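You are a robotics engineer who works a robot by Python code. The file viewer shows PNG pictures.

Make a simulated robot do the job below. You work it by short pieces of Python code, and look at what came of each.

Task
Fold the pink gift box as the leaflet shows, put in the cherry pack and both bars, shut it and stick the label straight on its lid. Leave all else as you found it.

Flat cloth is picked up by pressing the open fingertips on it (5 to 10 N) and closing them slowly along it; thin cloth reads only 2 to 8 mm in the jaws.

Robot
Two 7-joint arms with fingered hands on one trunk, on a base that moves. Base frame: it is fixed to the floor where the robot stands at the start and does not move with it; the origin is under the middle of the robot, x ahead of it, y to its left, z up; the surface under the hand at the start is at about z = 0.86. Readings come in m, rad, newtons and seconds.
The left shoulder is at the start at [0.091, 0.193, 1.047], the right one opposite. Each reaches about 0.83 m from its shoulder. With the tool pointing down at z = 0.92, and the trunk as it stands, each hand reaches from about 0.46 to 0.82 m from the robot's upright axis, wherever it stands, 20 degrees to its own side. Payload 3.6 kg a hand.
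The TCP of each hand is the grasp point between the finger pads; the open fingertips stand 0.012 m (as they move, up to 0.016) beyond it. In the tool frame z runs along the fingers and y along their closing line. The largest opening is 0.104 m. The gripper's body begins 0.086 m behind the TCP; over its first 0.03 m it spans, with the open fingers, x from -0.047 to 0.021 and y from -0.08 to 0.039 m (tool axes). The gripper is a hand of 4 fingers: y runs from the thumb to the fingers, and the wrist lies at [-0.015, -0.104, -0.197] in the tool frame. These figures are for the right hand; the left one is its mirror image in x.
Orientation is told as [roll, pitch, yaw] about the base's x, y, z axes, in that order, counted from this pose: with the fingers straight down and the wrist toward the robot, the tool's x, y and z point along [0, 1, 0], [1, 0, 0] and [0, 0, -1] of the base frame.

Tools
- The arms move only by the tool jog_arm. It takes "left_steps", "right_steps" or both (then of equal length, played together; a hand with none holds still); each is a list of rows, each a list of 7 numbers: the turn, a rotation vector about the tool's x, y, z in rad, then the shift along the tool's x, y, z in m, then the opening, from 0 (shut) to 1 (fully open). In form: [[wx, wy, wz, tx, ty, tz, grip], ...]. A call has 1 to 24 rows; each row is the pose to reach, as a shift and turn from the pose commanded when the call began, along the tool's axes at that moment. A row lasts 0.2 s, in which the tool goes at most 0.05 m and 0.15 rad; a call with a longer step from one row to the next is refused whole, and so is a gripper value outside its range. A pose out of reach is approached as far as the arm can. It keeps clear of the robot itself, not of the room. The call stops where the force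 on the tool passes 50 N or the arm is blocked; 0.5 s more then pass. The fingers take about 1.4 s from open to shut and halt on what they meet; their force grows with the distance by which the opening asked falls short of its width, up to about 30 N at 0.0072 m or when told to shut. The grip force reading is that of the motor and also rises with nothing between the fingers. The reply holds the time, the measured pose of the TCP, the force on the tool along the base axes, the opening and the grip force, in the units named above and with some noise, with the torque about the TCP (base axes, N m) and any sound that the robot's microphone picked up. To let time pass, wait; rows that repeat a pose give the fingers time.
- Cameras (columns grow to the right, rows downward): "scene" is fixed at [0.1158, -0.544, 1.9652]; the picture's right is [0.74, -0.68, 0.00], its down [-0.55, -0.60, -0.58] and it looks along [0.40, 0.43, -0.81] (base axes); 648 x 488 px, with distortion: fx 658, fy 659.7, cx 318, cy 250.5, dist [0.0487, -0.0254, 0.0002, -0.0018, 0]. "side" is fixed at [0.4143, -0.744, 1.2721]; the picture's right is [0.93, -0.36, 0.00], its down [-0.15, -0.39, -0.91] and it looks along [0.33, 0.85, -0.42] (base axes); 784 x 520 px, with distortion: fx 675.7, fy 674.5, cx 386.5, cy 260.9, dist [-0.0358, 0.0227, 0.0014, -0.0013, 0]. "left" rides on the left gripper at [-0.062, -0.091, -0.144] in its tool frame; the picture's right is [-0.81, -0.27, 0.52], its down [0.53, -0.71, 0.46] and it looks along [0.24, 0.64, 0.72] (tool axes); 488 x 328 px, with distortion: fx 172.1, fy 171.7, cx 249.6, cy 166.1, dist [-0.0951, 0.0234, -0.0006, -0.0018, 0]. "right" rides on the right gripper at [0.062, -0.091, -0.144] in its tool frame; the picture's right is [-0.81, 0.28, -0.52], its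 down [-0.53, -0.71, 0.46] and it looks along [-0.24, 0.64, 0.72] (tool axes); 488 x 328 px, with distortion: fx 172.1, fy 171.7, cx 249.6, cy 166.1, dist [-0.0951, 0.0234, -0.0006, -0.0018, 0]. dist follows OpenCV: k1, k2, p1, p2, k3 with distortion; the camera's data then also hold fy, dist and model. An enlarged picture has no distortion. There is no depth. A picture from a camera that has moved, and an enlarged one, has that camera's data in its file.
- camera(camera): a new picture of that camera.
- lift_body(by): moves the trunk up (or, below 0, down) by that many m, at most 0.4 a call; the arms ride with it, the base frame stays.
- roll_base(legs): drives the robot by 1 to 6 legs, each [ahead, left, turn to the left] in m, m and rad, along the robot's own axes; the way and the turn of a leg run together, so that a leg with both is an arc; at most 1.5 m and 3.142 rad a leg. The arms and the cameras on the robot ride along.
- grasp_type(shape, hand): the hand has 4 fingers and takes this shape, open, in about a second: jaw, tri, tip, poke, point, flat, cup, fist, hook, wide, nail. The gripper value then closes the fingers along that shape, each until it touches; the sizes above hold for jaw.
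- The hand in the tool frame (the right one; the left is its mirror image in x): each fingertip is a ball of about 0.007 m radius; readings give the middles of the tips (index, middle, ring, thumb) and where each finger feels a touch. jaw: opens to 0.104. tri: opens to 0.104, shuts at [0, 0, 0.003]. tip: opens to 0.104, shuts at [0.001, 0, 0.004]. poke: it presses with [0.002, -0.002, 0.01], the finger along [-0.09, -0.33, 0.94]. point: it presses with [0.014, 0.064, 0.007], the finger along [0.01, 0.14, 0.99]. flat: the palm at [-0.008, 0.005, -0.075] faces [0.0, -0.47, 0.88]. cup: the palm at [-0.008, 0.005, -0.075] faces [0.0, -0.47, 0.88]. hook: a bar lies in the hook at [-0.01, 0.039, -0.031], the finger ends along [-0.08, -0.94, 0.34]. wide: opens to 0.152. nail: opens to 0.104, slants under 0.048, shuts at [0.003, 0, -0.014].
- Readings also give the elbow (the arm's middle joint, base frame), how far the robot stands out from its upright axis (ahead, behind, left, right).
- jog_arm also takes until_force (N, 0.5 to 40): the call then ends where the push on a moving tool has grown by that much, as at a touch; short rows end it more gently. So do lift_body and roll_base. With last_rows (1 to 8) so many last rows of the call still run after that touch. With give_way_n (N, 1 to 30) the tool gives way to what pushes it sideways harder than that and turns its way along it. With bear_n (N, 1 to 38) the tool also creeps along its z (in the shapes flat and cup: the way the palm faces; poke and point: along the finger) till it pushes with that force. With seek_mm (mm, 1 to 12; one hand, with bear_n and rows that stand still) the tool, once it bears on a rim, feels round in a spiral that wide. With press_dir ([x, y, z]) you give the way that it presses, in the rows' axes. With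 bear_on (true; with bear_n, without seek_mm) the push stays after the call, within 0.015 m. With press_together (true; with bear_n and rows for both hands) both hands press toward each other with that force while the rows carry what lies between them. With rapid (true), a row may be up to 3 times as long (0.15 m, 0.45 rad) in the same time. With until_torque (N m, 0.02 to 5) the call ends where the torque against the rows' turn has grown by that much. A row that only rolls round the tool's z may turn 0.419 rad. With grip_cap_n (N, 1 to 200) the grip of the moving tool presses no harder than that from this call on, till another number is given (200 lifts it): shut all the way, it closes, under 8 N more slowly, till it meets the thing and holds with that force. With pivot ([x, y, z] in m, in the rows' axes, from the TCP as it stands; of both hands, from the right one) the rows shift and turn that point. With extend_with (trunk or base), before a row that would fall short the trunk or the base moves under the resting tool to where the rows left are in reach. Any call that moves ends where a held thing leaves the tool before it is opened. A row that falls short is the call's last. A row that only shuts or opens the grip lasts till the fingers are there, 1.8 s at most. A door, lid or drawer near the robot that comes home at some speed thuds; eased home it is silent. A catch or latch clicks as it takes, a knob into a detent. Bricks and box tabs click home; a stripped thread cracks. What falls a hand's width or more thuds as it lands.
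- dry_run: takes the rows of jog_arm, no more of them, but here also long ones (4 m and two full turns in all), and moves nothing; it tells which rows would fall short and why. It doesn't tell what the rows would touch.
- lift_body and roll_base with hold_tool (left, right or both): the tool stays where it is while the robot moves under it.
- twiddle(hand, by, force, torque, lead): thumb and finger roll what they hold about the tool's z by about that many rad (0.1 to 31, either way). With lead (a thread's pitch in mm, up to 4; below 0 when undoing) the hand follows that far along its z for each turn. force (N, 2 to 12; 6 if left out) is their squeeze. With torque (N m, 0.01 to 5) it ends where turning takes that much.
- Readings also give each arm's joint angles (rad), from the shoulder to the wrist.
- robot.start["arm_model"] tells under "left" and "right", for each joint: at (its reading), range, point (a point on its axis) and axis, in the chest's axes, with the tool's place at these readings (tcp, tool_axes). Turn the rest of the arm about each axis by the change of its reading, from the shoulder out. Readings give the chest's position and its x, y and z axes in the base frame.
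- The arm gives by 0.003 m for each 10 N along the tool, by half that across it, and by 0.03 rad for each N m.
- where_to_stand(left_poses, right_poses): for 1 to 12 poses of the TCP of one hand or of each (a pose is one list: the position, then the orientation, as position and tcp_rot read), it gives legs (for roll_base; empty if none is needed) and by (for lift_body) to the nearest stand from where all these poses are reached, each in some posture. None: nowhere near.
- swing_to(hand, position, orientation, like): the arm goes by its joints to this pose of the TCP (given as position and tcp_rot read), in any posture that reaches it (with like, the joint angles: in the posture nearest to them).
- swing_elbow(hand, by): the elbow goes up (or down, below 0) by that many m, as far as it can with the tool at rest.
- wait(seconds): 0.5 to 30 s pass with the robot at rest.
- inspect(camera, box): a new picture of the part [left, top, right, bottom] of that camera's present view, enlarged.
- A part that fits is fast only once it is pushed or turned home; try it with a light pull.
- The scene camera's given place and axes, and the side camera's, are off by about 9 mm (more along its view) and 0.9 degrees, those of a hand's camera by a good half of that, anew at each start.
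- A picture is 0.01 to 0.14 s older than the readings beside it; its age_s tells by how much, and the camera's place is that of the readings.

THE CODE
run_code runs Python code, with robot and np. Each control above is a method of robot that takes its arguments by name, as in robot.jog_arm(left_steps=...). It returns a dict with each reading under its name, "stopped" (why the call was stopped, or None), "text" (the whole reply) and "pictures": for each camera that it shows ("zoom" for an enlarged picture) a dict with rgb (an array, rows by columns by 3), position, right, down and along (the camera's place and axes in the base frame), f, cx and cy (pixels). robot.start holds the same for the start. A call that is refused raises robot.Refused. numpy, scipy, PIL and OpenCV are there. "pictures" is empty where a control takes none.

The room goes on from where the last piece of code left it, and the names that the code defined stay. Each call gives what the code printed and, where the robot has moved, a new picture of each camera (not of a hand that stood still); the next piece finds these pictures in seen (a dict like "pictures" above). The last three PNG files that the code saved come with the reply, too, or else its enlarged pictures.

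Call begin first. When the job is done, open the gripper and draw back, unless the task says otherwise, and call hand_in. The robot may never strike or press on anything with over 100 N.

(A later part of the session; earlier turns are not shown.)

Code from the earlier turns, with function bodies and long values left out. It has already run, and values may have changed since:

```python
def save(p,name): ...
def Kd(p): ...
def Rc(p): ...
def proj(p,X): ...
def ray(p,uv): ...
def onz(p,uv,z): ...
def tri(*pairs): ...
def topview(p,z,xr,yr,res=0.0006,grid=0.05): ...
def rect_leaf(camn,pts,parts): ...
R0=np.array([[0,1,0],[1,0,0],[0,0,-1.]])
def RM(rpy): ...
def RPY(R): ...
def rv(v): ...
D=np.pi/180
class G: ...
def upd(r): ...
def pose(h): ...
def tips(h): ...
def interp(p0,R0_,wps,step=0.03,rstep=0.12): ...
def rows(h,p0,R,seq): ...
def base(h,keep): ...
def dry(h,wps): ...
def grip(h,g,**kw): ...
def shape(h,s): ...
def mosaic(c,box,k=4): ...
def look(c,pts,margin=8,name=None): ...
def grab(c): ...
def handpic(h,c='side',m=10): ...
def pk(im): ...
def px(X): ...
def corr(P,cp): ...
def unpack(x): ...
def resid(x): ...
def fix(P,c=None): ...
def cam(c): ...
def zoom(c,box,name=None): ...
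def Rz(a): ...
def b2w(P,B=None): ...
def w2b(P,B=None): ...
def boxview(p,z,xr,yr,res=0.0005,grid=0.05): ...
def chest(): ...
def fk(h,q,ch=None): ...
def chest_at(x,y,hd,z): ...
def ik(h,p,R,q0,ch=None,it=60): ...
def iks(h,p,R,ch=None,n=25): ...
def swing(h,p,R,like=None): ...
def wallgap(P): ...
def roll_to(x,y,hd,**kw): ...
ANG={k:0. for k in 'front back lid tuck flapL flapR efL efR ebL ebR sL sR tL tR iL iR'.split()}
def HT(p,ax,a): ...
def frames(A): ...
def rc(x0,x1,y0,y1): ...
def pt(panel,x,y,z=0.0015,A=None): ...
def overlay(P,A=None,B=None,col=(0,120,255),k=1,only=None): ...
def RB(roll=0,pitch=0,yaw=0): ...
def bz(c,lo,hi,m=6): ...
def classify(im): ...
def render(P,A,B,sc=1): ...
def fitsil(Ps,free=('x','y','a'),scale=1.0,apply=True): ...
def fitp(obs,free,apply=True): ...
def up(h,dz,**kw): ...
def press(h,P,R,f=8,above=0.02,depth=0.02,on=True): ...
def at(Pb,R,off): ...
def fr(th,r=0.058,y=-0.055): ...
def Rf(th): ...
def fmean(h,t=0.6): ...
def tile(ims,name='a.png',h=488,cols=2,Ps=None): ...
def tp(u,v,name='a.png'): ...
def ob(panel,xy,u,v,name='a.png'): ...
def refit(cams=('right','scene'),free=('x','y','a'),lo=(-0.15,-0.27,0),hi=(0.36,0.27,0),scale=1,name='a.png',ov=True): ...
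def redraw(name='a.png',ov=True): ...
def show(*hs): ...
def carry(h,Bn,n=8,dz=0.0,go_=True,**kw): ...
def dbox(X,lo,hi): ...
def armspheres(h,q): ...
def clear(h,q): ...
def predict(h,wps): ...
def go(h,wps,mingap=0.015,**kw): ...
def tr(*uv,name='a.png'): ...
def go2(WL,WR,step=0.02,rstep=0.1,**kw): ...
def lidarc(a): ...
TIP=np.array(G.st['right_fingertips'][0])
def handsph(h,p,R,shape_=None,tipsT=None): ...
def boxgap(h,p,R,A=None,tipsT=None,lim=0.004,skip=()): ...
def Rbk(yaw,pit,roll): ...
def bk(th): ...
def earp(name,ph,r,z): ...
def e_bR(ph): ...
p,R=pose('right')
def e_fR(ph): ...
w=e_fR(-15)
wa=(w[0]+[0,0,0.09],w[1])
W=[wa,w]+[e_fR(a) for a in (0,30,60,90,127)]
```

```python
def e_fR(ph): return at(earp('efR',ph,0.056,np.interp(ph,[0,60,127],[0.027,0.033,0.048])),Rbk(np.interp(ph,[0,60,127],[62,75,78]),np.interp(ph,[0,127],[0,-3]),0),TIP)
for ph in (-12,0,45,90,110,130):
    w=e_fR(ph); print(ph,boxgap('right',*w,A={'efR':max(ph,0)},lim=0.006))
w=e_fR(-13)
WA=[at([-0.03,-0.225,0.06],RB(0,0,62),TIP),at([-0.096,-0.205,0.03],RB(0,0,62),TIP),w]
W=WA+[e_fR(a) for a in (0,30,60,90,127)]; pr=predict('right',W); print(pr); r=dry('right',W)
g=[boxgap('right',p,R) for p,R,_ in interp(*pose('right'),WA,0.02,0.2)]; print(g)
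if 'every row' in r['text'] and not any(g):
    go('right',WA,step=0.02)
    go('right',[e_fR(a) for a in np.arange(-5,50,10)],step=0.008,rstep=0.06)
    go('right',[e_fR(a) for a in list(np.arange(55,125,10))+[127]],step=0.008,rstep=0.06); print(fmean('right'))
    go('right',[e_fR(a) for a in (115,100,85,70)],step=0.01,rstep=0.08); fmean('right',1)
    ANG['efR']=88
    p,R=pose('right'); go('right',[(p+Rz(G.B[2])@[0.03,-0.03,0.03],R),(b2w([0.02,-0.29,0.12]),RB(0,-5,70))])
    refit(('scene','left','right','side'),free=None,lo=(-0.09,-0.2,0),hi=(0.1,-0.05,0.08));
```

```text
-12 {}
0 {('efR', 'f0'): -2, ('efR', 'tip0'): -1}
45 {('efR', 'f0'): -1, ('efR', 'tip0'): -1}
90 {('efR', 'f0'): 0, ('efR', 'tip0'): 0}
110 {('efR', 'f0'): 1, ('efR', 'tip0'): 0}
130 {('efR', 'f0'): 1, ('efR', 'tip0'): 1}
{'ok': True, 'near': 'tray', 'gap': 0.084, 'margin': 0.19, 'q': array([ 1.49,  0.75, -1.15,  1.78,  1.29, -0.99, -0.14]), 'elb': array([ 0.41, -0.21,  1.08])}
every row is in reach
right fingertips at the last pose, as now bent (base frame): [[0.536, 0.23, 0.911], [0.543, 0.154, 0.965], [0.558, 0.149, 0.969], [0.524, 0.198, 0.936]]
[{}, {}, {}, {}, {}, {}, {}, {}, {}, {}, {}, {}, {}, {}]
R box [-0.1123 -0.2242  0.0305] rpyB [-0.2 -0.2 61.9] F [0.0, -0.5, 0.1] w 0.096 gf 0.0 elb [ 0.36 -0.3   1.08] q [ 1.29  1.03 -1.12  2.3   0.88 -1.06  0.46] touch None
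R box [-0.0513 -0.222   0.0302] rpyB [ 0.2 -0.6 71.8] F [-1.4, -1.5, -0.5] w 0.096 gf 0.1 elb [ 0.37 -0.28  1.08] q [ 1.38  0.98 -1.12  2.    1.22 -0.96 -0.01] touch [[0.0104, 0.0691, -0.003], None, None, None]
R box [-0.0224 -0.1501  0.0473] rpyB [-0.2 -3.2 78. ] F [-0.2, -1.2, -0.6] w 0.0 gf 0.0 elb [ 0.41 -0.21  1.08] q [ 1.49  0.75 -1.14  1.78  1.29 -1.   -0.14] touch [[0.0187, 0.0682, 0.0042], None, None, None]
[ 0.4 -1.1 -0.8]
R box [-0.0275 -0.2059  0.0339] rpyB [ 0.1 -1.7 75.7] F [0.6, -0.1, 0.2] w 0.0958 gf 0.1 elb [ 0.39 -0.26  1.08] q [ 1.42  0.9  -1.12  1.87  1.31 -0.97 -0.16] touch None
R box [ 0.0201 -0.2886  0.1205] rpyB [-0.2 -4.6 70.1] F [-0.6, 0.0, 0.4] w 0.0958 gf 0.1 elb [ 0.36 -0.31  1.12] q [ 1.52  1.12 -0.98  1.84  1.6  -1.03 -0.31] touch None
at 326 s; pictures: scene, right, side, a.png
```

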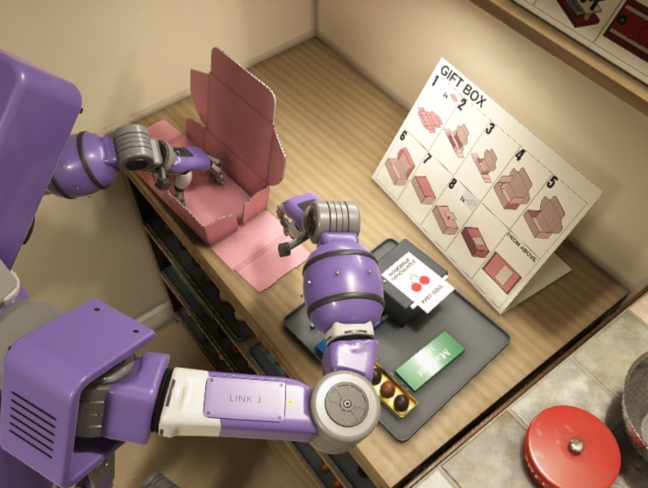

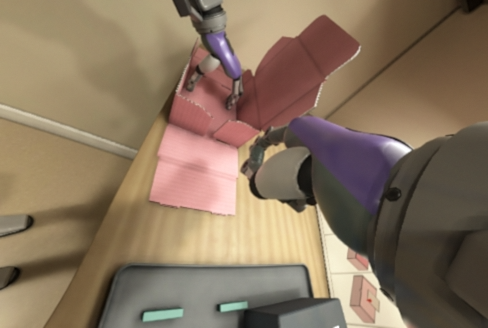

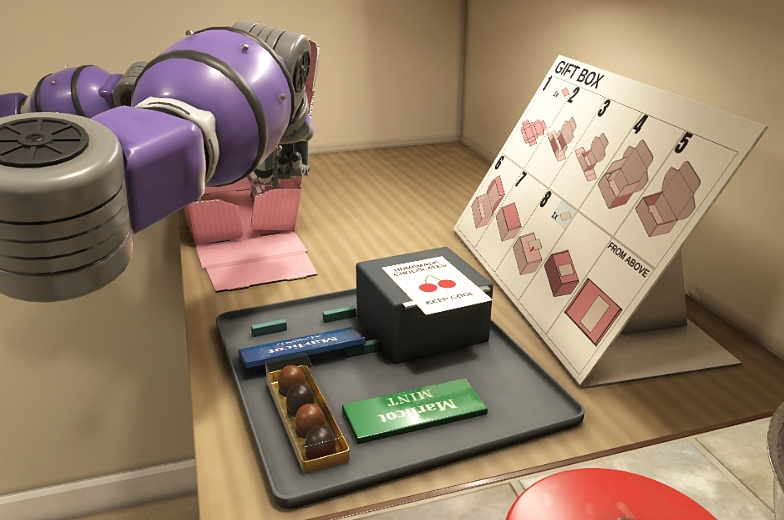

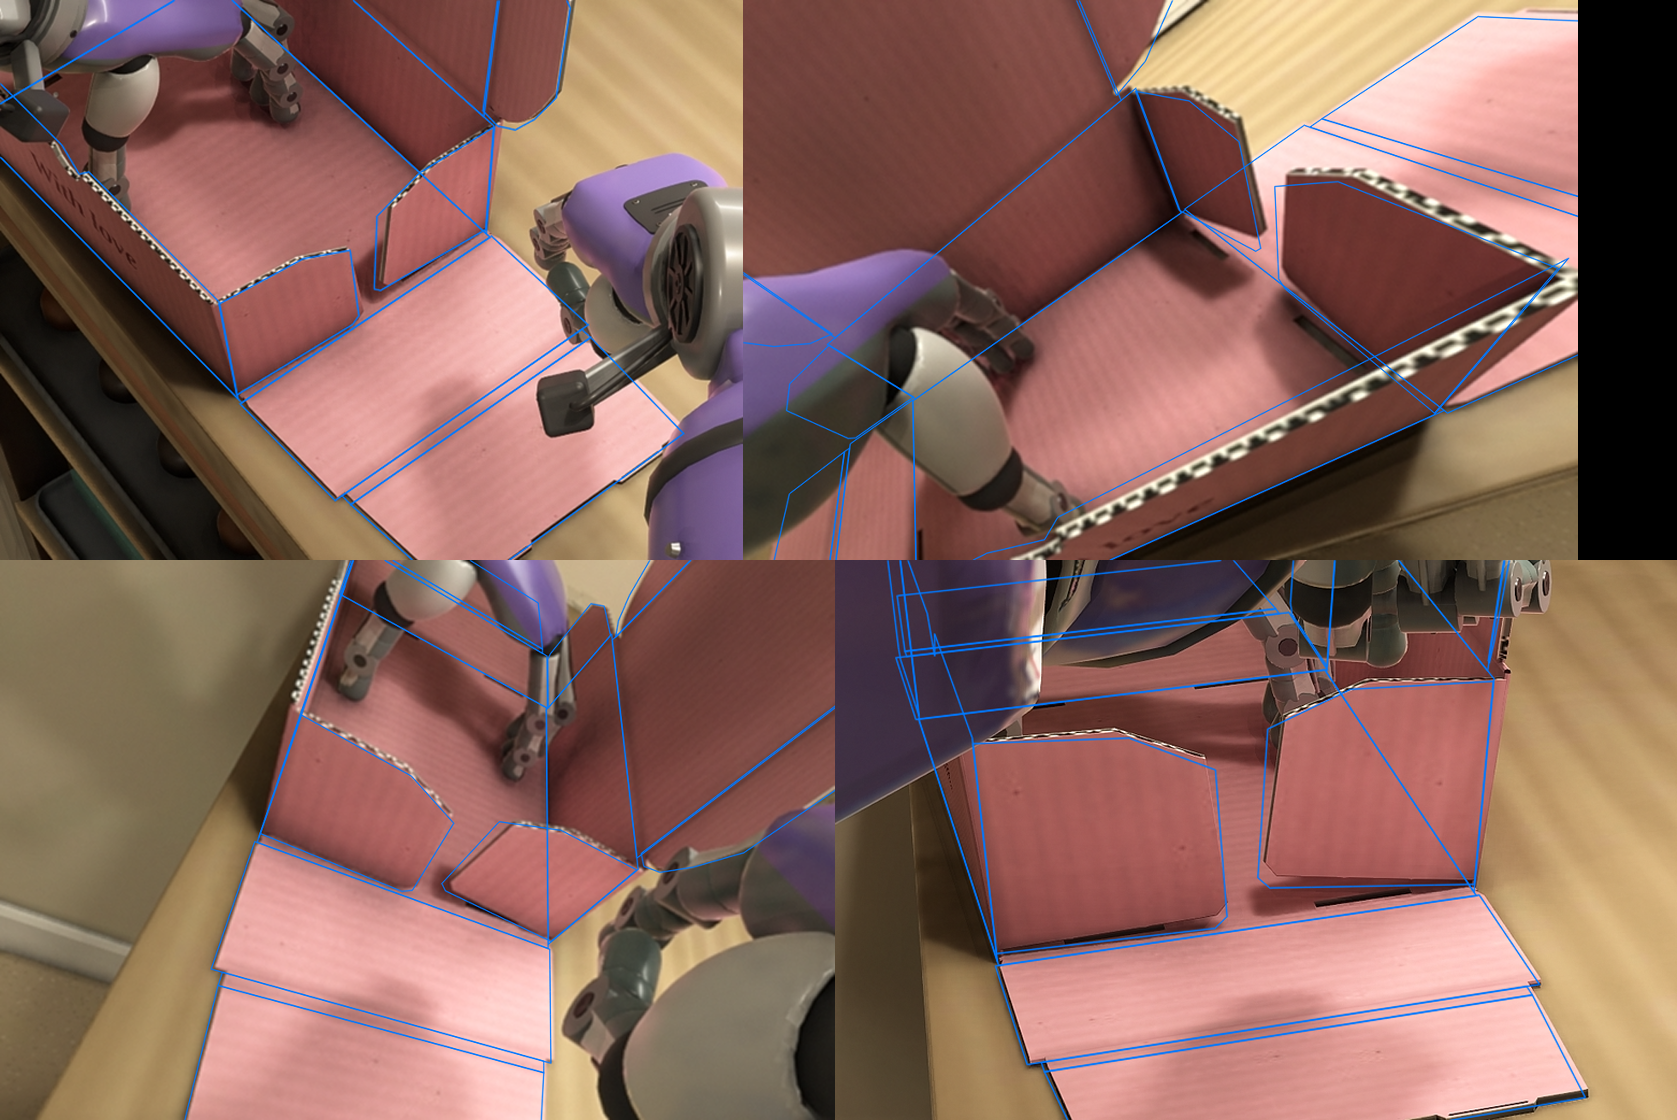

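```python
ANG['front']=88.5
p,R=pose('left'); go('left',[(p,R)]*2,bear_n=7,quiet=True)
p,_=pose('left'); go('left',[(p+[0,-0.045,0],R),(p+[0,-0.045,0],R)],step=0.005,bear_n=7)
up('left',0.11,quiet=True); G.B[1]-=0.035
refit(('scene','right','side'),free=('x','y','a'),lo=(-0.1,-0.27,0),hi=(0.12,0.27,0.1));
```

```text
L box [-0.0039 -0.0287  0.013 ] rpyB [ 0.1 -1.2 -0.3] F [-0.1, 1.8, 7.8] w 0.0828 gf 0.1 elb [0.2  0.45 1.01] q [ 1.3   0.45 -0.95  1.69  0.55 -1.3   0.63] touch [None, [0.0066, 0.0498, 0.0115], None, [-0.0021, -0.0572, 0.0098]]
fit B [0.5641 0.316 ] -1.2 {}
at 330 s; pictures: scene, left, side, a.png
```

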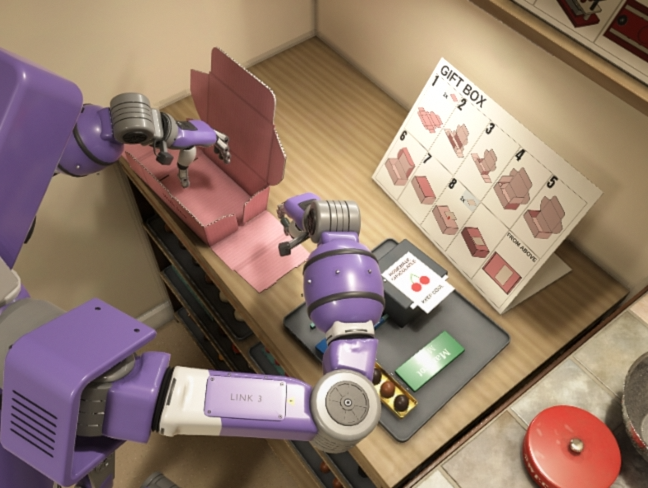

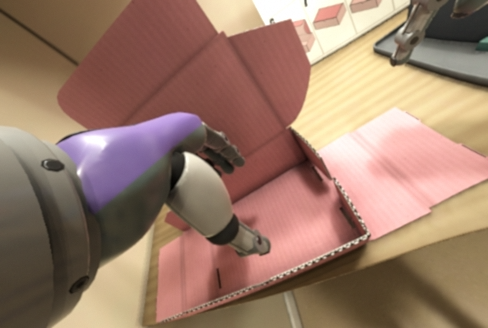

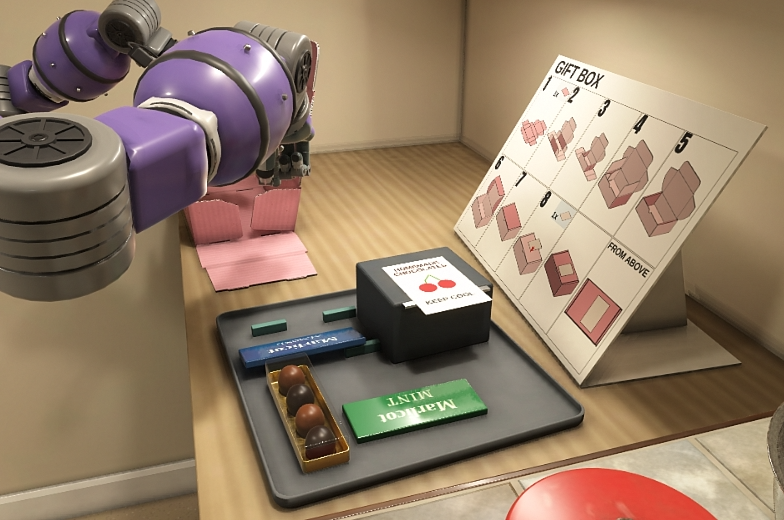

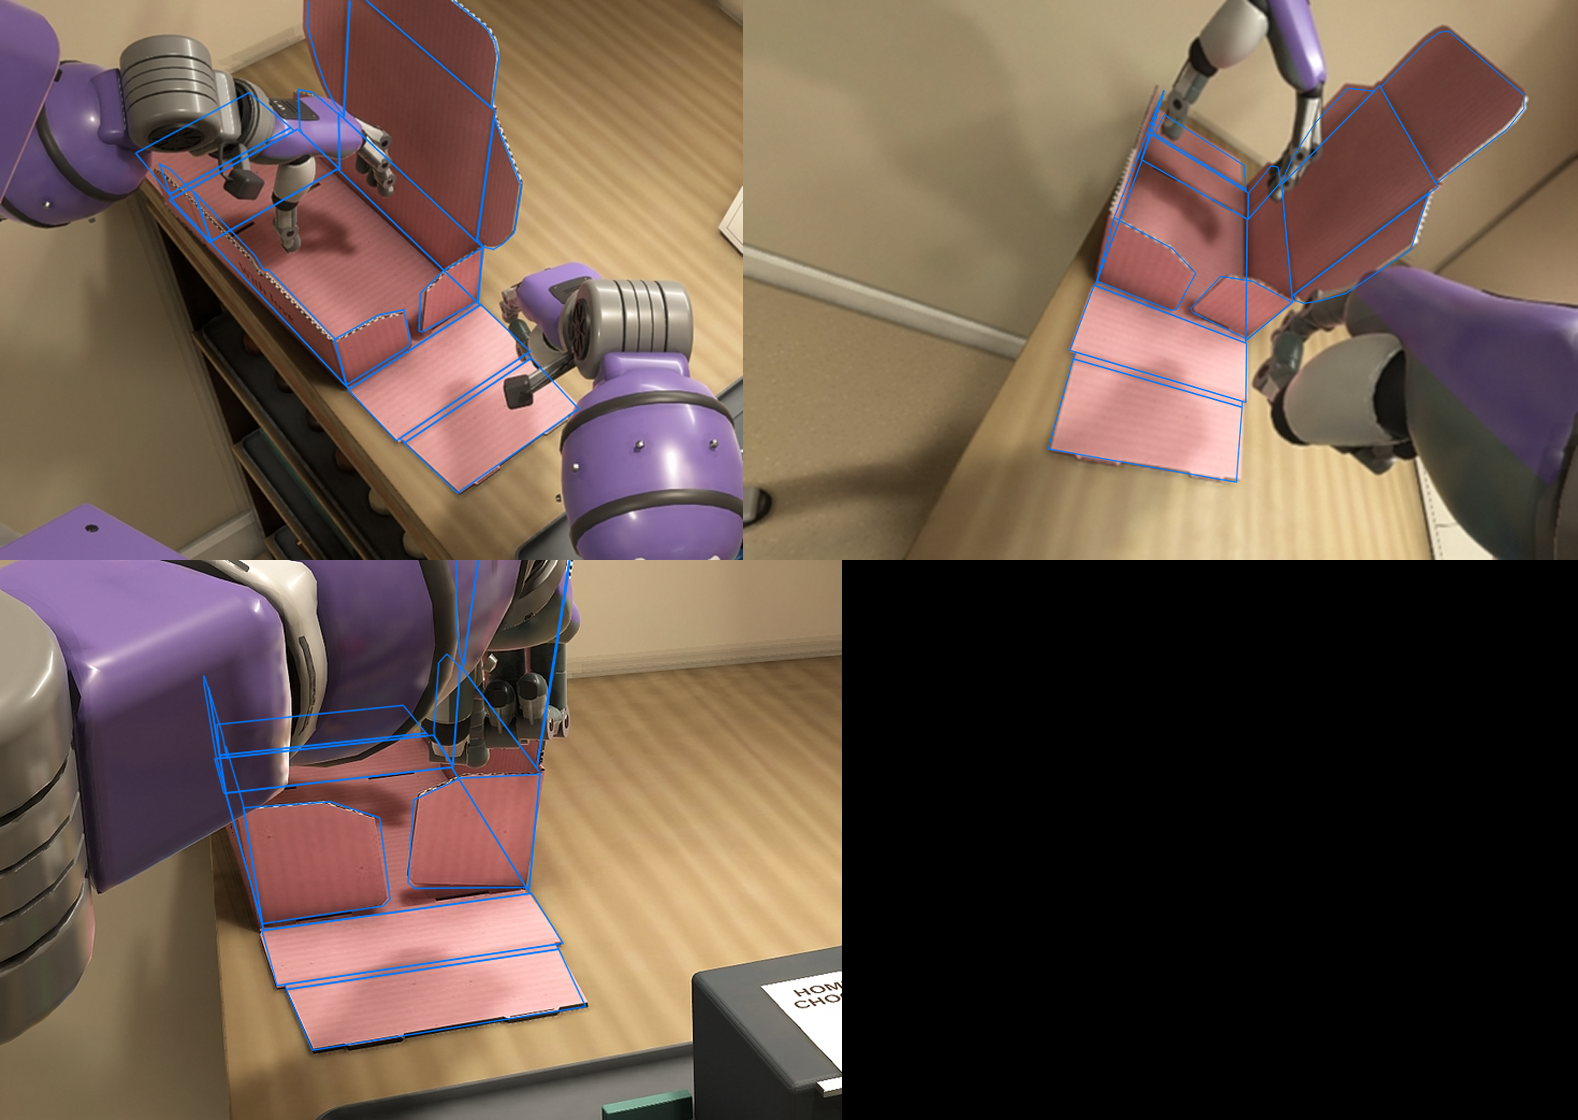

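```python
G.B=np.array([0.5591,0.314,-0.1*D])
go('left',[(b2w([-0.02,0.12,0.14]),RB(0,0,5))])
shape('left','poke'); shape('right','jaw'); grip('right',0.85); fmean('right',0.8)
PK=np.array(G.st['left_fingertips'][0]); print(G.st['left_fingertips'],G.st['right_fingertips'])
Rr=RB(0,-1,35); WH=[(b2w([-0.03,-0.15,0.14]),RB(0,-1,50)),(b2w([-0.008,-0.025,0.125]),Rr),(b2w([-0.008,-0.025,0.014]),Rr)]
print(predict('right',WH)); dry('right',WH); print(boxgap('right',*WH[2],lim=0.012,skip=('base',)))
print([boxgap('right',p,R) for p,R,_ in interp(*pose('right'),WH[:2],0.03,0.2)])
def RL(yaw,pit,lean): return Rz(G.B[2])@rv([-lean*D,0,0])@Rz(yaw*D)@rv([0,pit*D,0])@R0
def e_fL(ph): return at(earp('efL',ph,0.054,np.interp(ph,[0,60,127],[0.04,0.048,0.052])),RL(np.interp(ph,[0,60,127],[0,-10,-20]),np.interp(ph,[0,60],[-22,-5]),np.interp(ph,[0,60,127],[0,8,12])),PK)
for ph in (-12,0,20,45,70,90,110,130):
    w=e_fL(ph); print(ph,boxgap('left',*w,A={'efL':max(ph,0)},lim=0.005),predict('left',[w]))
```

```text
L box [-0.0197  0.1206  0.1389] rpyB [-0.1 -0.1  4.7] F [-0.7, 0.7, -0.6] w 0.0809 gf 0.1 elb [0.18 0.51 1.07] q [ 1.46  0.69 -0.7   1.68  0.87 -1.46  0.41] touch None
[[-0.0015, 0.0001, 0.0033], [0.0092, -0.0036, -0.0473], [0.0252, -0.0072, -0.0554], [-0.0056, -0.0028, -0.0406]] [[0.0061, 0.0509, 0.0044], [-0.0108, 0.051, 0.004], [-0.0284, 0.0513, 0.0011], [0.0001, -0.0537, 0.0029]]
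{'ok': True, 'near': 'table', 'gap': 0.084, 'margin': 0.49, 'q': array([ 1.57,  0.29, -1.34,  1.56,  0.6 , -1.24,  0.97]), 'elb': array([ 0.43, -0.07,  1.06])}
every row is in reach
right fingertips at the last pose, as now bent (base frame): [[0.589, 0.324, 0.872], [0.599, 0.31, 0.872], [0.609, 0.296, 0.875], [0.507, 0.26, 0.871]]
{('table', 'f0'): 10, ('table', 'tip0'): 3, ('table', 'f1'): 10, ('table', 'tip1'): 3, ('table', 'tip2'): 6, ('table', 'tip3'): 3}
[{}, {}, {}, {}, {}, {}, {}, {}, {}, {}]
-12 {('efL', 'f0'): 4} {'ok': True, 'near': 'wall', 'gap': 0.048, 'margin': 0.52, 'q': array([ 0.75,  1.09, -0.48,  1.99,  0.69, -0.65,  0.47]), 'elb': array([0.01, 0.55, 1.05])}
0 {('efL', 'f0'): -6, ('efL', 'tip0'): 1} {'ok': True, 'near': 'wall', 'gap': 0.049, 'margin': 0.56, 'q': array([ 0.79,  1.06, -0.5 ,  1.95,  0.72, -0.66,  0.43]), 'elb': array([0.02, 0.55, 1.04])}
20 {('efL', 'f0'): -8, ('efL', 'tip0'): 0} {'ok': True, 'near': 'wall', 'gap': 0.05, 'margin': 0.68, 'q': array([ 0.95,  0.99, -0.54,  1.82,  0.97, -0.79,  0.19]), 'elb': array([0.05, 0.54, 1.04])}
45 {('efL', 'f0'): -7, ('efL', 'tip0'): 0} {'ok': True, 'near': 'wall', 'gap': 0.058, 'margin': 0.66, 'q': array([ 1.12,  0.87, -0.57,  1.64,  1.14, -0.98,  0.01]), 'elb': array([0.1 , 0.53, 1.04])}
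70 {('efL', 'f0'): -4, ('efL', 'tip0'): 1} {'ok': True, 'near': 'wall', 'gap': 0.062, 'margin': 0.69, 'q': array([ 1.22,  0.77, -0.6 ,  1.52,  1.21, -1.08, -0.09]), 'elb': array([0.13, 0.52, 1.04])}
90 {('efL', 'f0'): -1, ('efL', 'tip0'): 1} {'ok': True, 'near': 'wall', 'gap': 0.068, 'margin': 0.69, 'q': array([ 1.23,  0.74, -0.61,  1.51,  1.24, -1.09, -0.13]), 'elb': array([0.14, 0.52, 1.03])}
110 {('efL', 'f0'): 0, ('efL', 'tip0'): 1} {'ok': True, 'near': 'wall', 'gap': 0.069, 'margin': 0.69, 'q': array([ 1.23,  0.72, -0.61,  1.52,  1.27, -1.09, -0.16]), 'elb': array([0.14, 0.51, 1.03])}
130 {('efL', 'f0'): 2, ('efL', 'tip0'): 0, ('efL', 'th'): 1} {'ok': True, 'near': 'wall', 'gap': 0.069, 'margin': 0.66, 'q': array([ 1.21,  0.72, -0.61,  1.56,  1.29, -1.09, -0.17]), 'elb': array([0.14, 0.51, 1.03])}
at 337 s; pictures: scene, right, left, side
```

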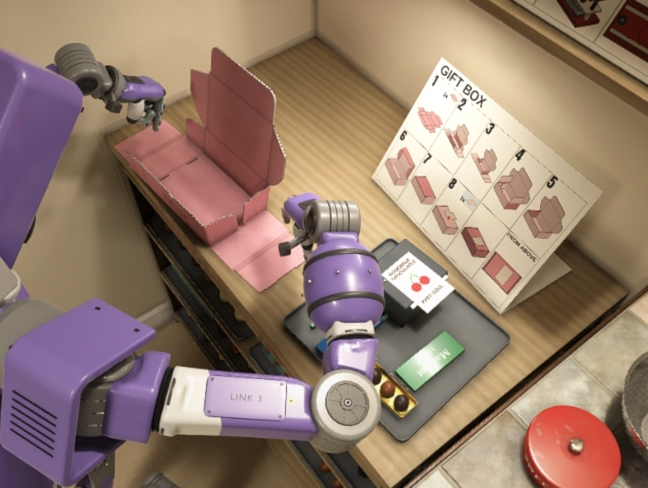

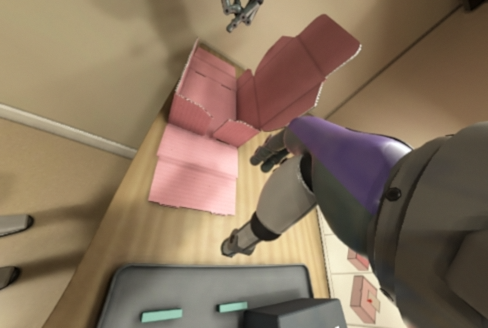

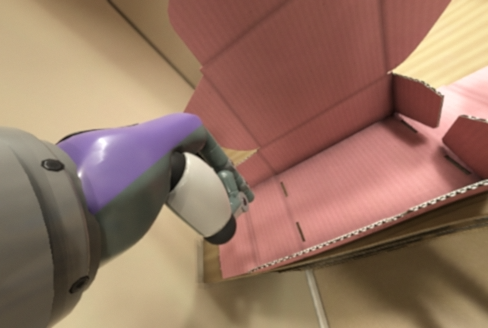

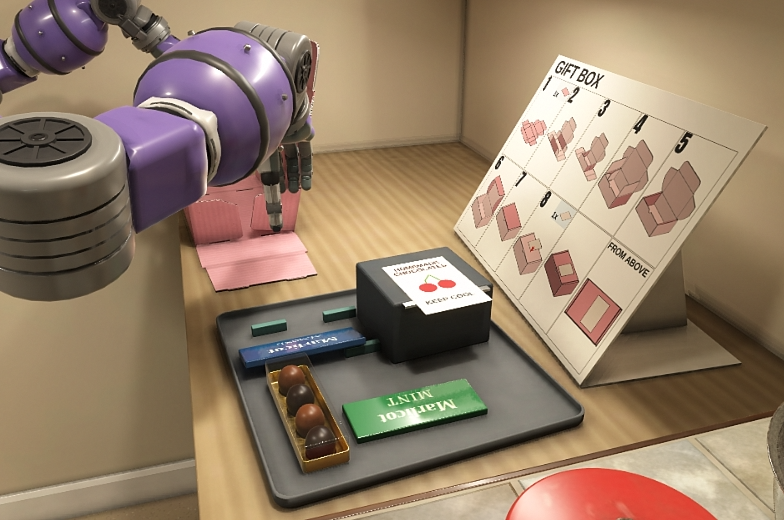

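```python
go('left',[(b2w([-0.05,0.155,0.12]),RB(0,-8,5))])
go('right',WH[:2])
press('right',[-0.008,-0.025,0.015],Rr,f=18,above=0.012)
def e_fL(ph): return at(earp('efL',ph,0.054,np.interp(ph,[0,60,127],[0.048,0.05,0.052])),RL(np.interp(ph,[0,60,127],[0,-10,-20]),np.interp(ph,[0,60],[-18,-5]),np.interp(ph,[0,60,127],[0,8,12])),PK)
w=e_fL(-20); WA=[(w[0]+[0,0,0.05],w[1]),w]
print([boxgap('left',p,R) for p,R,_ in interp(*pose('left'),WA,0.02,0.2)])
go('left',WA,step=0.015)
go('left',[e_fL(a) for a in np.arange(-10,50,10)],step=0.008,rstep=0.06)
go('left',[e_fL(a) for a in list(np.arange(55,125,10))+[126]],step=0.008,rstep=0.06); print(fmean('left'))
go('left',[e_fL(a) for a in (115,100,85,70)],step=0.01,rstep=0.08); fmean('left',1)
ANG['efL']=88
up('left',0.06)
refit(('scene','left','right'),free=None,lo=(-0.09,0.05,0),hi=(0.1,0.2,0.08));
```

```text
L box [-0.0511  0.1532  0.1216] rpyB [-0.2 -7.8  5. ] F [0.0, -0.8, -0.3] w 0.0 gf 0.2 elb [0.11 0.54 1.06] q [ 1.27  0.88 -0.62  1.85  0.86 -1.26  0.43] touch None
R box [-0.0067 -0.0244  0.125 ] rpyB [ 0.6 -1.4 35.1] F [1.1, 0.2, 0.0] w 0.0887 gf 0.1 elb [ 0.44 -0.07  1.11] q [ 1.74  0.29 -1.22  1.63  0.76 -1.43  0.93] touch None
R box [-0.0057 -0.0228  0.0129] rpyB [ 0.2 -1.1 35. ] F [-1.6, -1.0, 18.4] w 0.0884 gf 3.3 elb [ 0.43 -0.07  1.06] q [ 1.56  0.29 -1.32  1.54  0.59 -1.24  0.96] touch [[0.0098, 0.0511, 0.0111], [-0.0088, 0.0516, 0.0109], None, [0.001, -0.0588, 0.0091]]
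[{}, {}, {}, {}, {}, {}]
L box [-0.1018  0.1619  0.0531] rpyB [  0.2 -18.3   0. ] F [0.3, 0.7, -0.7] w 0.0 gf 0.1 elb [0.01 0.55 1.05] q [ 0.82  1.09 -0.5   2.    0.76 -0.76  0.44] touch None
L box [-0.0523  0.1615  0.0539] rpyB [ -5.6 -10.1  -5.9] F [-1.7, 0.2, 0.2] w 0.0 gf 0.1 elb [0.09 0.54 1.05] q [ 1.14  0.92 -0.64  1.66  1.15 -0.93  0.05] touch [[-0.007, 0.0141, -0.0108], None, None, None]
L box [-0.0252  0.0895  0.0587] rpyB [-11.6  -8.4 -18.5] F [0.2, 0.2, 0.3] w 0.0 gf 0.1 elb [0.14 0.52 1.04] q [ 1.26  0.74 -0.68  1.52  1.32 -1.06 -0.17] touch [[-0.0078, -0.0032, 0.0032], None, None, None]
[0.8 0.9 0.2]
L box [-0.0299  0.1435  0.0536] rpyB [ -8.4  -6.8 -10.4] F [-0.2, -0.2, -0.9] w 0.0 gf 0.0 elb [0.13 0.53 1.05] q [ 1.26  0.81 -0.69  1.52  1.25 -1.03 -0.07] touch None
L box [-0.0297  0.1422  0.1122] rpyB [ -8.4  -6.7 -10.4] F [-0.1, -0.1, -1.1] w 0.0 gf 0.0 elb [0.14 0.53 1.07] q [ 1.36  0.83 -0.66  1.57  1.27 -1.15 -0.01] touch None
at 359 s; pictures: scene, right, left, side, a.png
```

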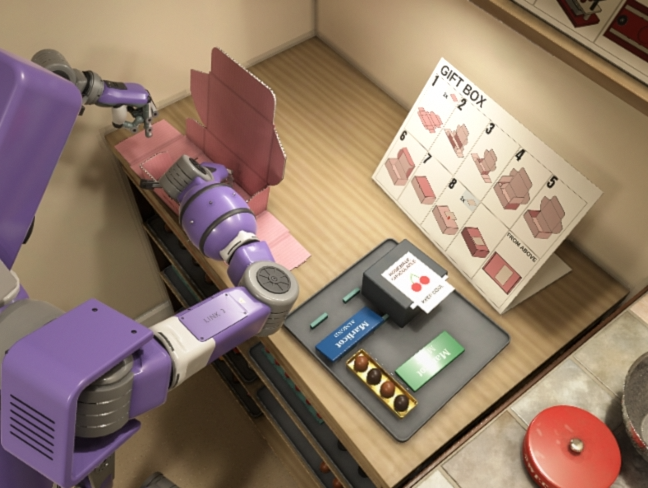

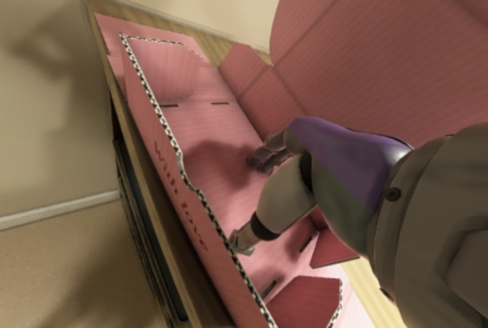

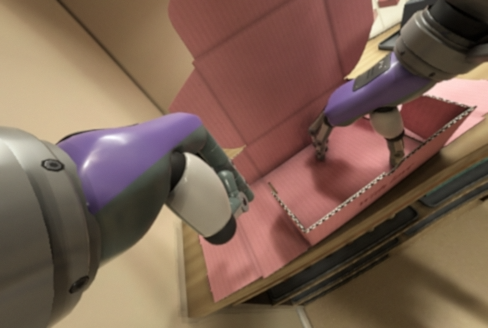

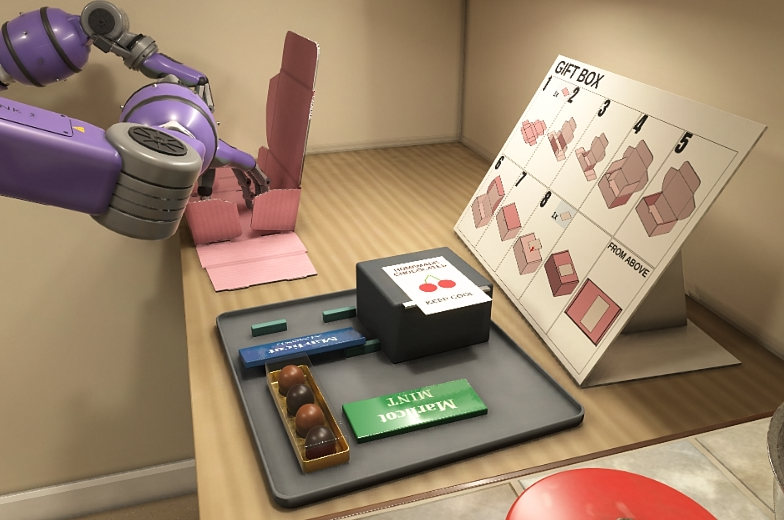

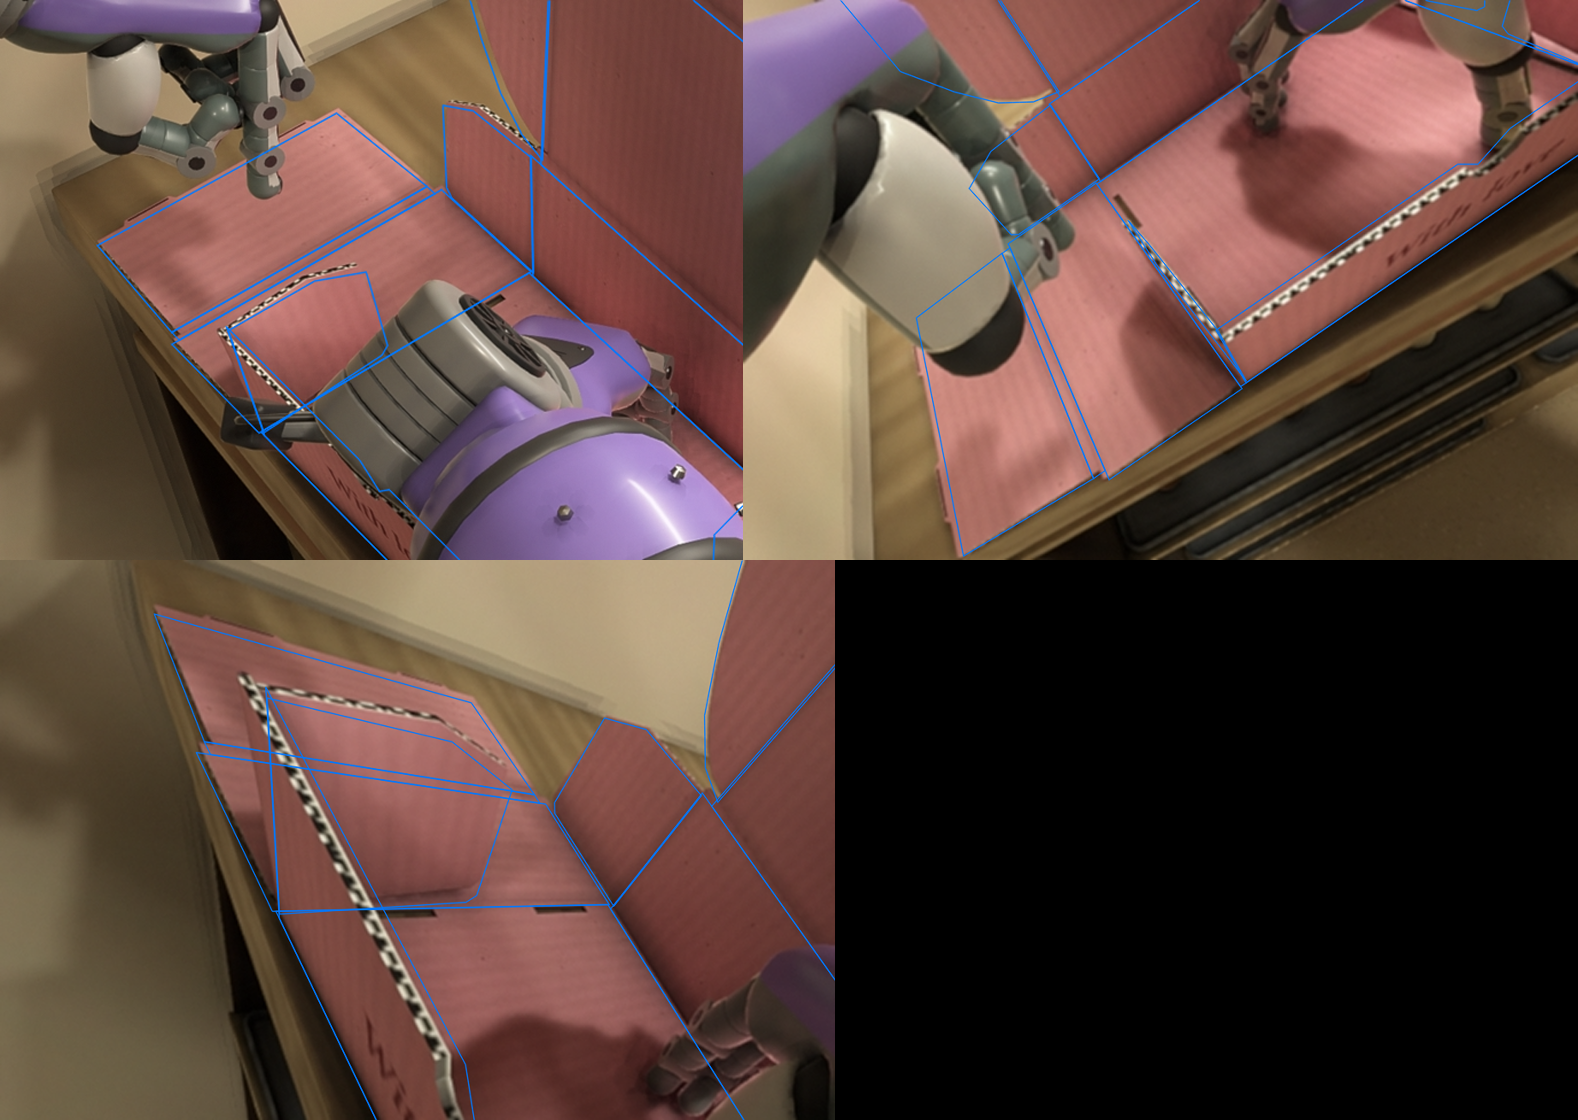

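```python
ANG.update(front=86.5,efL=86)
go('left',[(b2w([0.02,0.15,0.13]),RL(-5,0,5))])
up('right',0.02,quiet=True)
roll_to(0.095,0.075,15*D,hold_tool='both')
press('right',[-0.008,-0.025,0.015],Rr,f=18,above=0.008)
def e_bL(ph): return at(earp('ebL',ph,0.058,np.interp(ph,[0,60,127],[0.044,0.046,0.05])),RL(np.interp(ph,[0,60,127],[-8,-15,-20]),np.interp(ph,[0,60],[5,0]),np.interp(ph,[0,60,127],[18,14,12])),PK)
for ph in (-14,0,20,45,70,90,110,130):
    w=e_bL(ph); print(ph,boxgap('left',*w,A={'ebL':max(ph,0)},lim=0.006),predict('left',[w]))
w=e_bL(-14); WA=[(b2w([0.04,0.19,0.11]),w[1]),(w[0]+Rz(G.B[2])@[0,0.018,0.045],w[1]),(w[0]+Rz(G.B[2])@[0,0.01,0.01],w[1]),w]
print([boxgap('left',p,R,lim=0.006) for p,R,_ in interp(*pose('left'),WA,0.015,0.2)]); print(predict('left',WA)); dry('left',WA);
```

```text
L box [0.0203 0.1507 0.1296] rpyB [-5.3 -0.4 -5.4] F [-1.1, 0.4, -0.7] w 0.0 gf 0.1 elb [0.2  0.51 1.1 ] q [ 1.57  0.64 -0.76  1.3   1.13 -1.28  0.04] touch None
base [0.0956, 0.0759, 0.263] [0.621, 0.26, 0.511, 0.299] None
L box [0.0217 0.1503 0.1308] rpyB [-5.2 -0.7 -5.7] F [-0.7, -0.4, -0.4] w 0.0 gf 0.1 elb [0.21 0.55 1.09] q [ 1.36  0.94 -0.66  1.72  1.18 -1.29  0.21] touch None
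R box [-0.0061 -0.0241  0.0214] rpyB [-0.2 -1.  34.7] F [-0.7, 0.5, -0.5] w 0.0906 gf 0.1 elb [ 0.48 -0.07  1.05] q [ 1.52  0.25 -1.37  1.78  0.51 -1.42  1.09] touch None
R box [-0.008  -0.0237  0.0122] rpyB [ 0.5 -1.1 35.3] F [0.9, -0.7, 19.5] w 0.0859 gf 0.0 elb [ 0.48 -0.07  1.04] q [ 1.5   0.26 -1.37  1.77  0.49 -1.39  1.09] touch [None, [-0.0103, 0.0524, 0.0112], None, [0.0026, -0.0599, 0.0085]]
-14 {('ebL', 'th'): 4} {'ok': True, 'near': 'wall', 'gap': 0.0, 'margin': 0.74, 'q': array([ 1.5 ,  0.59, -0.69,  0.89,  1.36, -1.21, -0.31]), 'elb': array([0.3 , 0.49, 1.08])}
0 {('ebL', 'f0'): 5, ('ebL', 'tip0'): 1} {'ok': True, 'near': 'wall', 'gap': -0.003, 'margin': 0.75, 'q': array([ 1.47,  0.64, -0.68,  0.98,  1.37, -1.22, -0.28]), 'elb': array([0.29, 0.5 , 1.07])}
20 {('ebL', 'f0'): 4, ('ebL', 'tip0'): 1} {'ok': True, 'near': 'wall', 'gap': 0.0, 'margin': 0.76, 'q': array([ 1.39,  0.72, -0.66,  1.14,  1.39, -1.2 , -0.25]), 'elb': array([0.26, 0.52, 1.06])}
45 {('ebL', 'f0'): 2, ('ebL', 'tip0'): 1} {'ok': True, 'near': 'wall', 'gap': 0.013, 'margin': 0.79, 'q': array([ 1.3 ,  0.82, -0.64,  1.34,  1.41, -1.15, -0.22]), 'elb': array([0.23, 0.53, 1.06])}
70 {('ebL', 'f0'): 0, ('ebL', 'tip0'): 0} {'ok': True, 'near': 'wall', 'gap': 0.03, 'margin': 0.79, 'q': array([ 1.23,  0.87, -0.63,  1.49,  1.41, -1.12, -0.17]), 'elb': array([0.21, 0.54, 1.06])}
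90 {('ebL', 'f0'): -2, ('ebL', 'tip0'): 0} {'ok': True, 'near': 'wall', 'gap': 0.03, 'margin': 0.79, 'q': array([ 1.21,  0.88, -0.64,  1.57,  1.39, -1.11, -0.13]), 'elb': array([0.2 , 0.54, 1.05])}
110 {('ebL', 'f0'): -6, ('ebL', 'tip0'): 0} {'ok': True, 'near': 'wall', 'gap': 0.031, 'margin': 0.79, 'q': array([ 1.22,  0.87, -0.66,  1.62,  1.35, -1.11, -0.09]), 'elb': array([0.21, 0.54, 1.05])}
130 {('ebL', 'f0'): -8, ('ebL', 'tip0'): 0} {'ok': True, 'near': 'wall', 'gap': 0.031, 'margin': 0.77, 'q': array([ 1.24,  0.83, -0.68,  1.63,  1.31, -1.12, -0.06]), 'elb': array([0.22, 0.53, 1.05])}
[{}, {}, {}, {}, {}, {}, {}, {}, {}, {}, {}, {}, {('ebL', 'th'): 4}]
{'ok': True, 'near': 'wall', 'gap': -0.018, 'margin': 0.68, 'q': array([ 1.51,  0.59, -0.7 ,  0.89,  1.36, -1.21, -0.31]), 'elb': array([0.3 , 0.49, 1.08])}
every row is in reach
left fingertips at the last pose, as now bent (base frame): [[0.664, 0.48, 0.902], [0.665, 0.506, 0.946], [0.665, 0.524, 0.949], [0.663, 0.49, 0.945]]
at 367 s; pictures: scene, left, side
```

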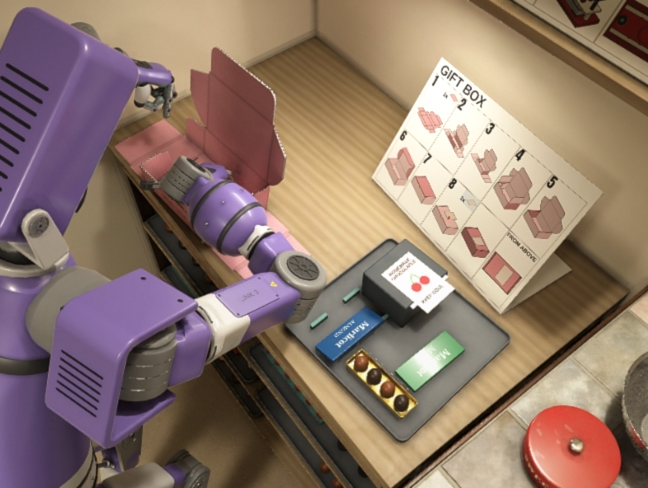

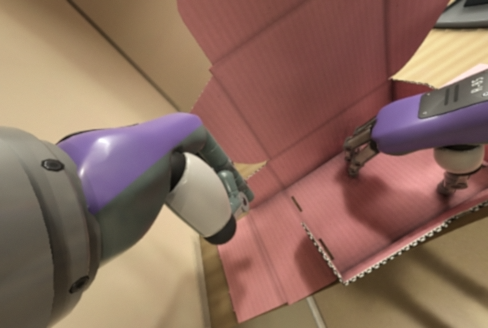

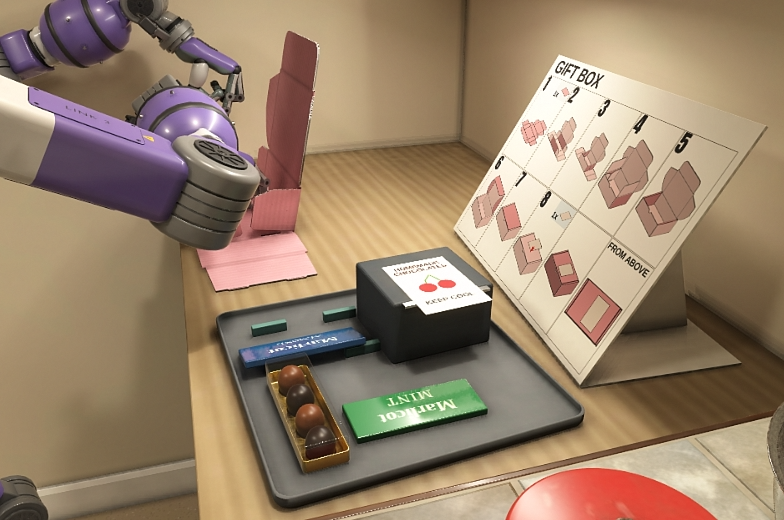

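```python
q0=np.array(G.st['left_joint angles'])
for ph in (-14,0,45,90,127):
    res_=[]
    for yaw in (-10,0,10,20,30):
        for lean in (0,5,10,15,20):
            for pit in (-15,-5,5):
                w=at(earp('ebL',ph,0.058,0.044),RL(yaw,pit,lean),PK); q,ok,P=ik('left',*w,q0)
                if not ok: continue
                g=boxgap('left',*w,A={'ebL':max(ph,0)},lim=0.02)
                oth=min([v for (n,k),v in g.items() if not(n=='ebL' and k in('f0','tip0'))]+[20]); f0_=g.get(('ebL','f0'),20)
                c=clear('left',q)['wall']*1000
                res_.append((min(oth*4,c*0.8,(f0_+8)*5),yaw,lean,pit,oth,f0_,round(c)))
    res_.sort(reverse=True); print(ph,[r[1:] for r in res_[:4]])
```

```text
-14 [(10, 20, 5, 4, 9, 20), (20, 20, 5, 3, 9, 34), (10, 20, -15, 3, 9, 49), (0, 20, -15, 3, 9, 24)]
0 [(30, 20, -5, 9, 4, 62), (30, 20, -15, 9, 2, 60), (30, 15, 5, 9, 5, 63), (30, 15, -5, 9, 3, 63)]
45 [(30, 20, 5, 9, 6, 51), (30, 20, -5, 9, 5, 45), (30, 15, 5, 9, 6, 51), (30, 15, -5, 9, 5, 47)]
90 [(30, 20, 5, 9, 4, 47), (30, 20, -15, 9, 3, 45), (30, 15, 5, 9, 3, 48), (30, 15, -5, 9, 3, 45)]
127 [(30, 20, -5, 20, 0, 55), (30, 15, -5, 20, 0, 58), (30, 15, -15, 20, 0, 61), (20, 20, -15, 20, 0, 51)]
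at 367 s; pictures: none, as the robot has not moved
```

```python
Re=RL(27,-3,17)
def e_bL(ph): return at(earp('ebL',ph,0.058,np.interp(ph,[-10,0,127],[0.049,0.046,0.048])),Re,PK)
WA=[at([0.03,0.175,0.10],Re,PK),at([0.098,0.178,0.08],Re,PK),e_bL(-8)]
print([boxgap('left',p,R,lim=0.006) for p,R,_ in interp(*pose('left'),WA,0.012,0.2)]); print(predict('left',WA))
W=WA+[e_bL(a) for a in (0,20,45,70,90,110,127)]; print(predict('left',W)); dry('left',W);
```

```text
[{}, {}, {}, {}, {}, {}, {}, {}, {}, {}, {}, {}, {}]
{'ok': True, 'near': 'wall', 'gap': 0.028, 'margin': 0.68, 'q': array([ 1.37,  0.7 , -0.72,  1.35,  0.87, -1.2 ,  0.69]), 'elb': array([0.26, 0.51, 1.06])}
{'ok': True, 'near': 'wall', 'gap': 0.028, 'margin': 0.65, 'q': array([ 1.22,  0.8 , -0.73,  1.85,  0.77, -1.36,  1.03]), 'elb': array([0.22, 0.53, 1.04])}
every row is in reach
left fingertips at the last pose, as now bent (base frame): [[0.59, 0.399, 0.917], [0.579, 0.42, 0.963], [0.568, 0.434, 0.967], [0.587, 0.406, 0.961]]
at 367 s; pictures: scene, side
```

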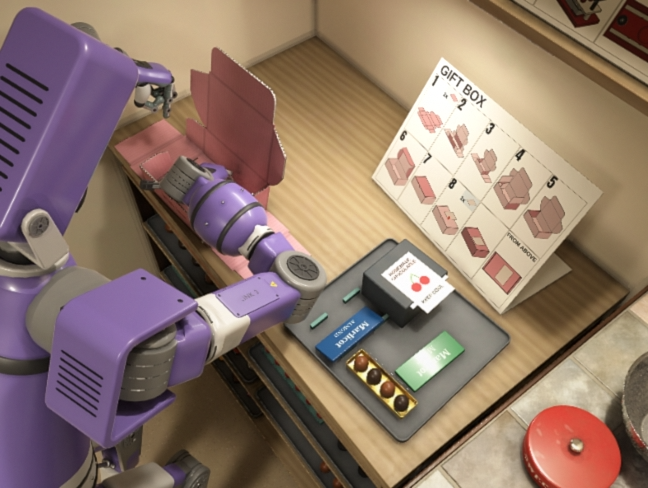

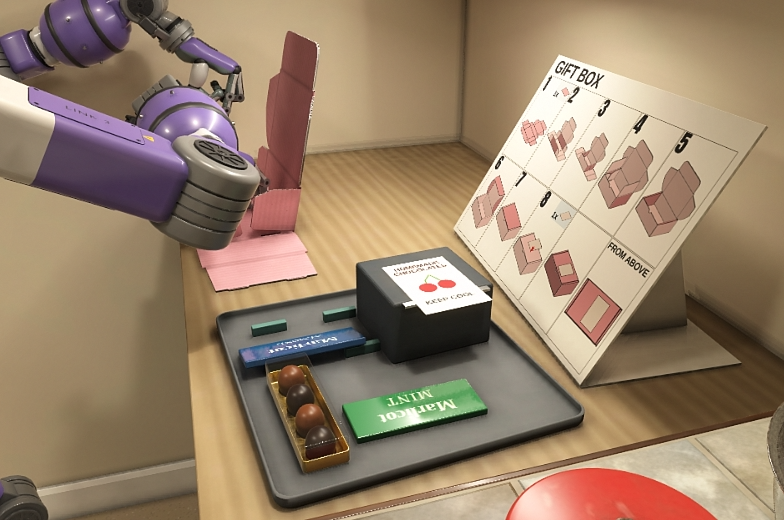

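```python
upd(robot.swing_elbow(hand='left',by=-0.045)); show('left'); print(predict('left',W))
go('left',WA,step=0.015)
refit(('scene','left','right'),free=None,lo=(0.0,0.05,0),hi=(0.12,0.2,0.12),name='b.png')
go('left',[e_bL(a) for a in np.arange(0,50,10)],step=0.008,rstep=0.06)
go('left',[e_bL(a) for a in list(np.arange(55,125,10))+[127]],step=0.008,rstep=0.06); print(fmean('left'))
go('left',[e_bL(a) for a in (115,100,85,70)],step=0.01,rstep=0.08); fmean('left',1)
ANG['ebL']=88
up('left',0.06)
refit(('scene','left','right'),free=None,lo=(-0.09,0.05,0),hi=(0.1,0.2,0.08));
```

```text
L box [0.022  0.1491 0.1317] rpyB [-5.1 -0.9 -5.7] F [0.6, 0.4, 0.0] w 0.0 gf 0.0 elb [0.23 0.53 1.04] q [ 1.22  0.77 -0.37  1.72  1.04 -1.47  0.12] touch None
{'ok': True, 'near': 'wall', 'gap': 0.055, 'margin': 0.5, 'q': array([ 1.05,  0.62, -0.44,  1.85,  0.63, -1.51,  0.85]), 'elb': array([0.23, 0.49, 0.99])}
L box [0.0971 0.1692 0.047 ] rpyB [-15.2   4.8  26.7] F [-0.7, -0.6, 0.0] w 0.0 gf 0.0 elb [0.27 0.48 1.02] q [ 1.24  0.56 -0.43  1.36  0.69 -1.32  0.55] touch None
L box [0.0519 0.1666 0.0565] rpyB [-15.2   4.6  26.6] F [0.8, -0.5, -0.1] w 0.0 gf 0.0 elb [0.23 0.5  1.01] q [ 1.12  0.65 -0.37  1.6   0.73 -1.4   0.63] touch [[-0.0033, -0.0048, 0.0043], None, None, None]
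L box [0.0303 0.0854 0.0592] rpyB [-15.2   4.6  26.6] F [-0.4, 1.2, 0.2] w 0.0 gf 0.0 elb [0.23 0.48 0.99] q [ 1.05  0.6  -0.42  1.85  0.62 -1.52  0.83] touch [[-0.0065, 0.0038, 0.006], None, None, None]
[-0.3  0.8  0.4]
L box [0.0319 0.1454 0.0591] rpyB [-14.8   4.9  27.1] F [0.2, 0.2, -0.5] w 0.0 gf 0.0 elb [0.22 0.5  1.  ] q [ 1.05  0.67 -0.35  1.74  0.7  -1.45  0.71] touch None
L box [0.029  0.1452 0.121 ] rpyB [-14.8   4.8  27.3] F [-0.6, 0.1, 1.0] w 0.0 gf 0.0 elb [0.24 0.51 1.02] q [ 1.18  0.68 -0.34  1.78  0.76 -1.6   0.73] touch None
at 382 s; pictures: scene, right, left, side, b.png, a.png
```

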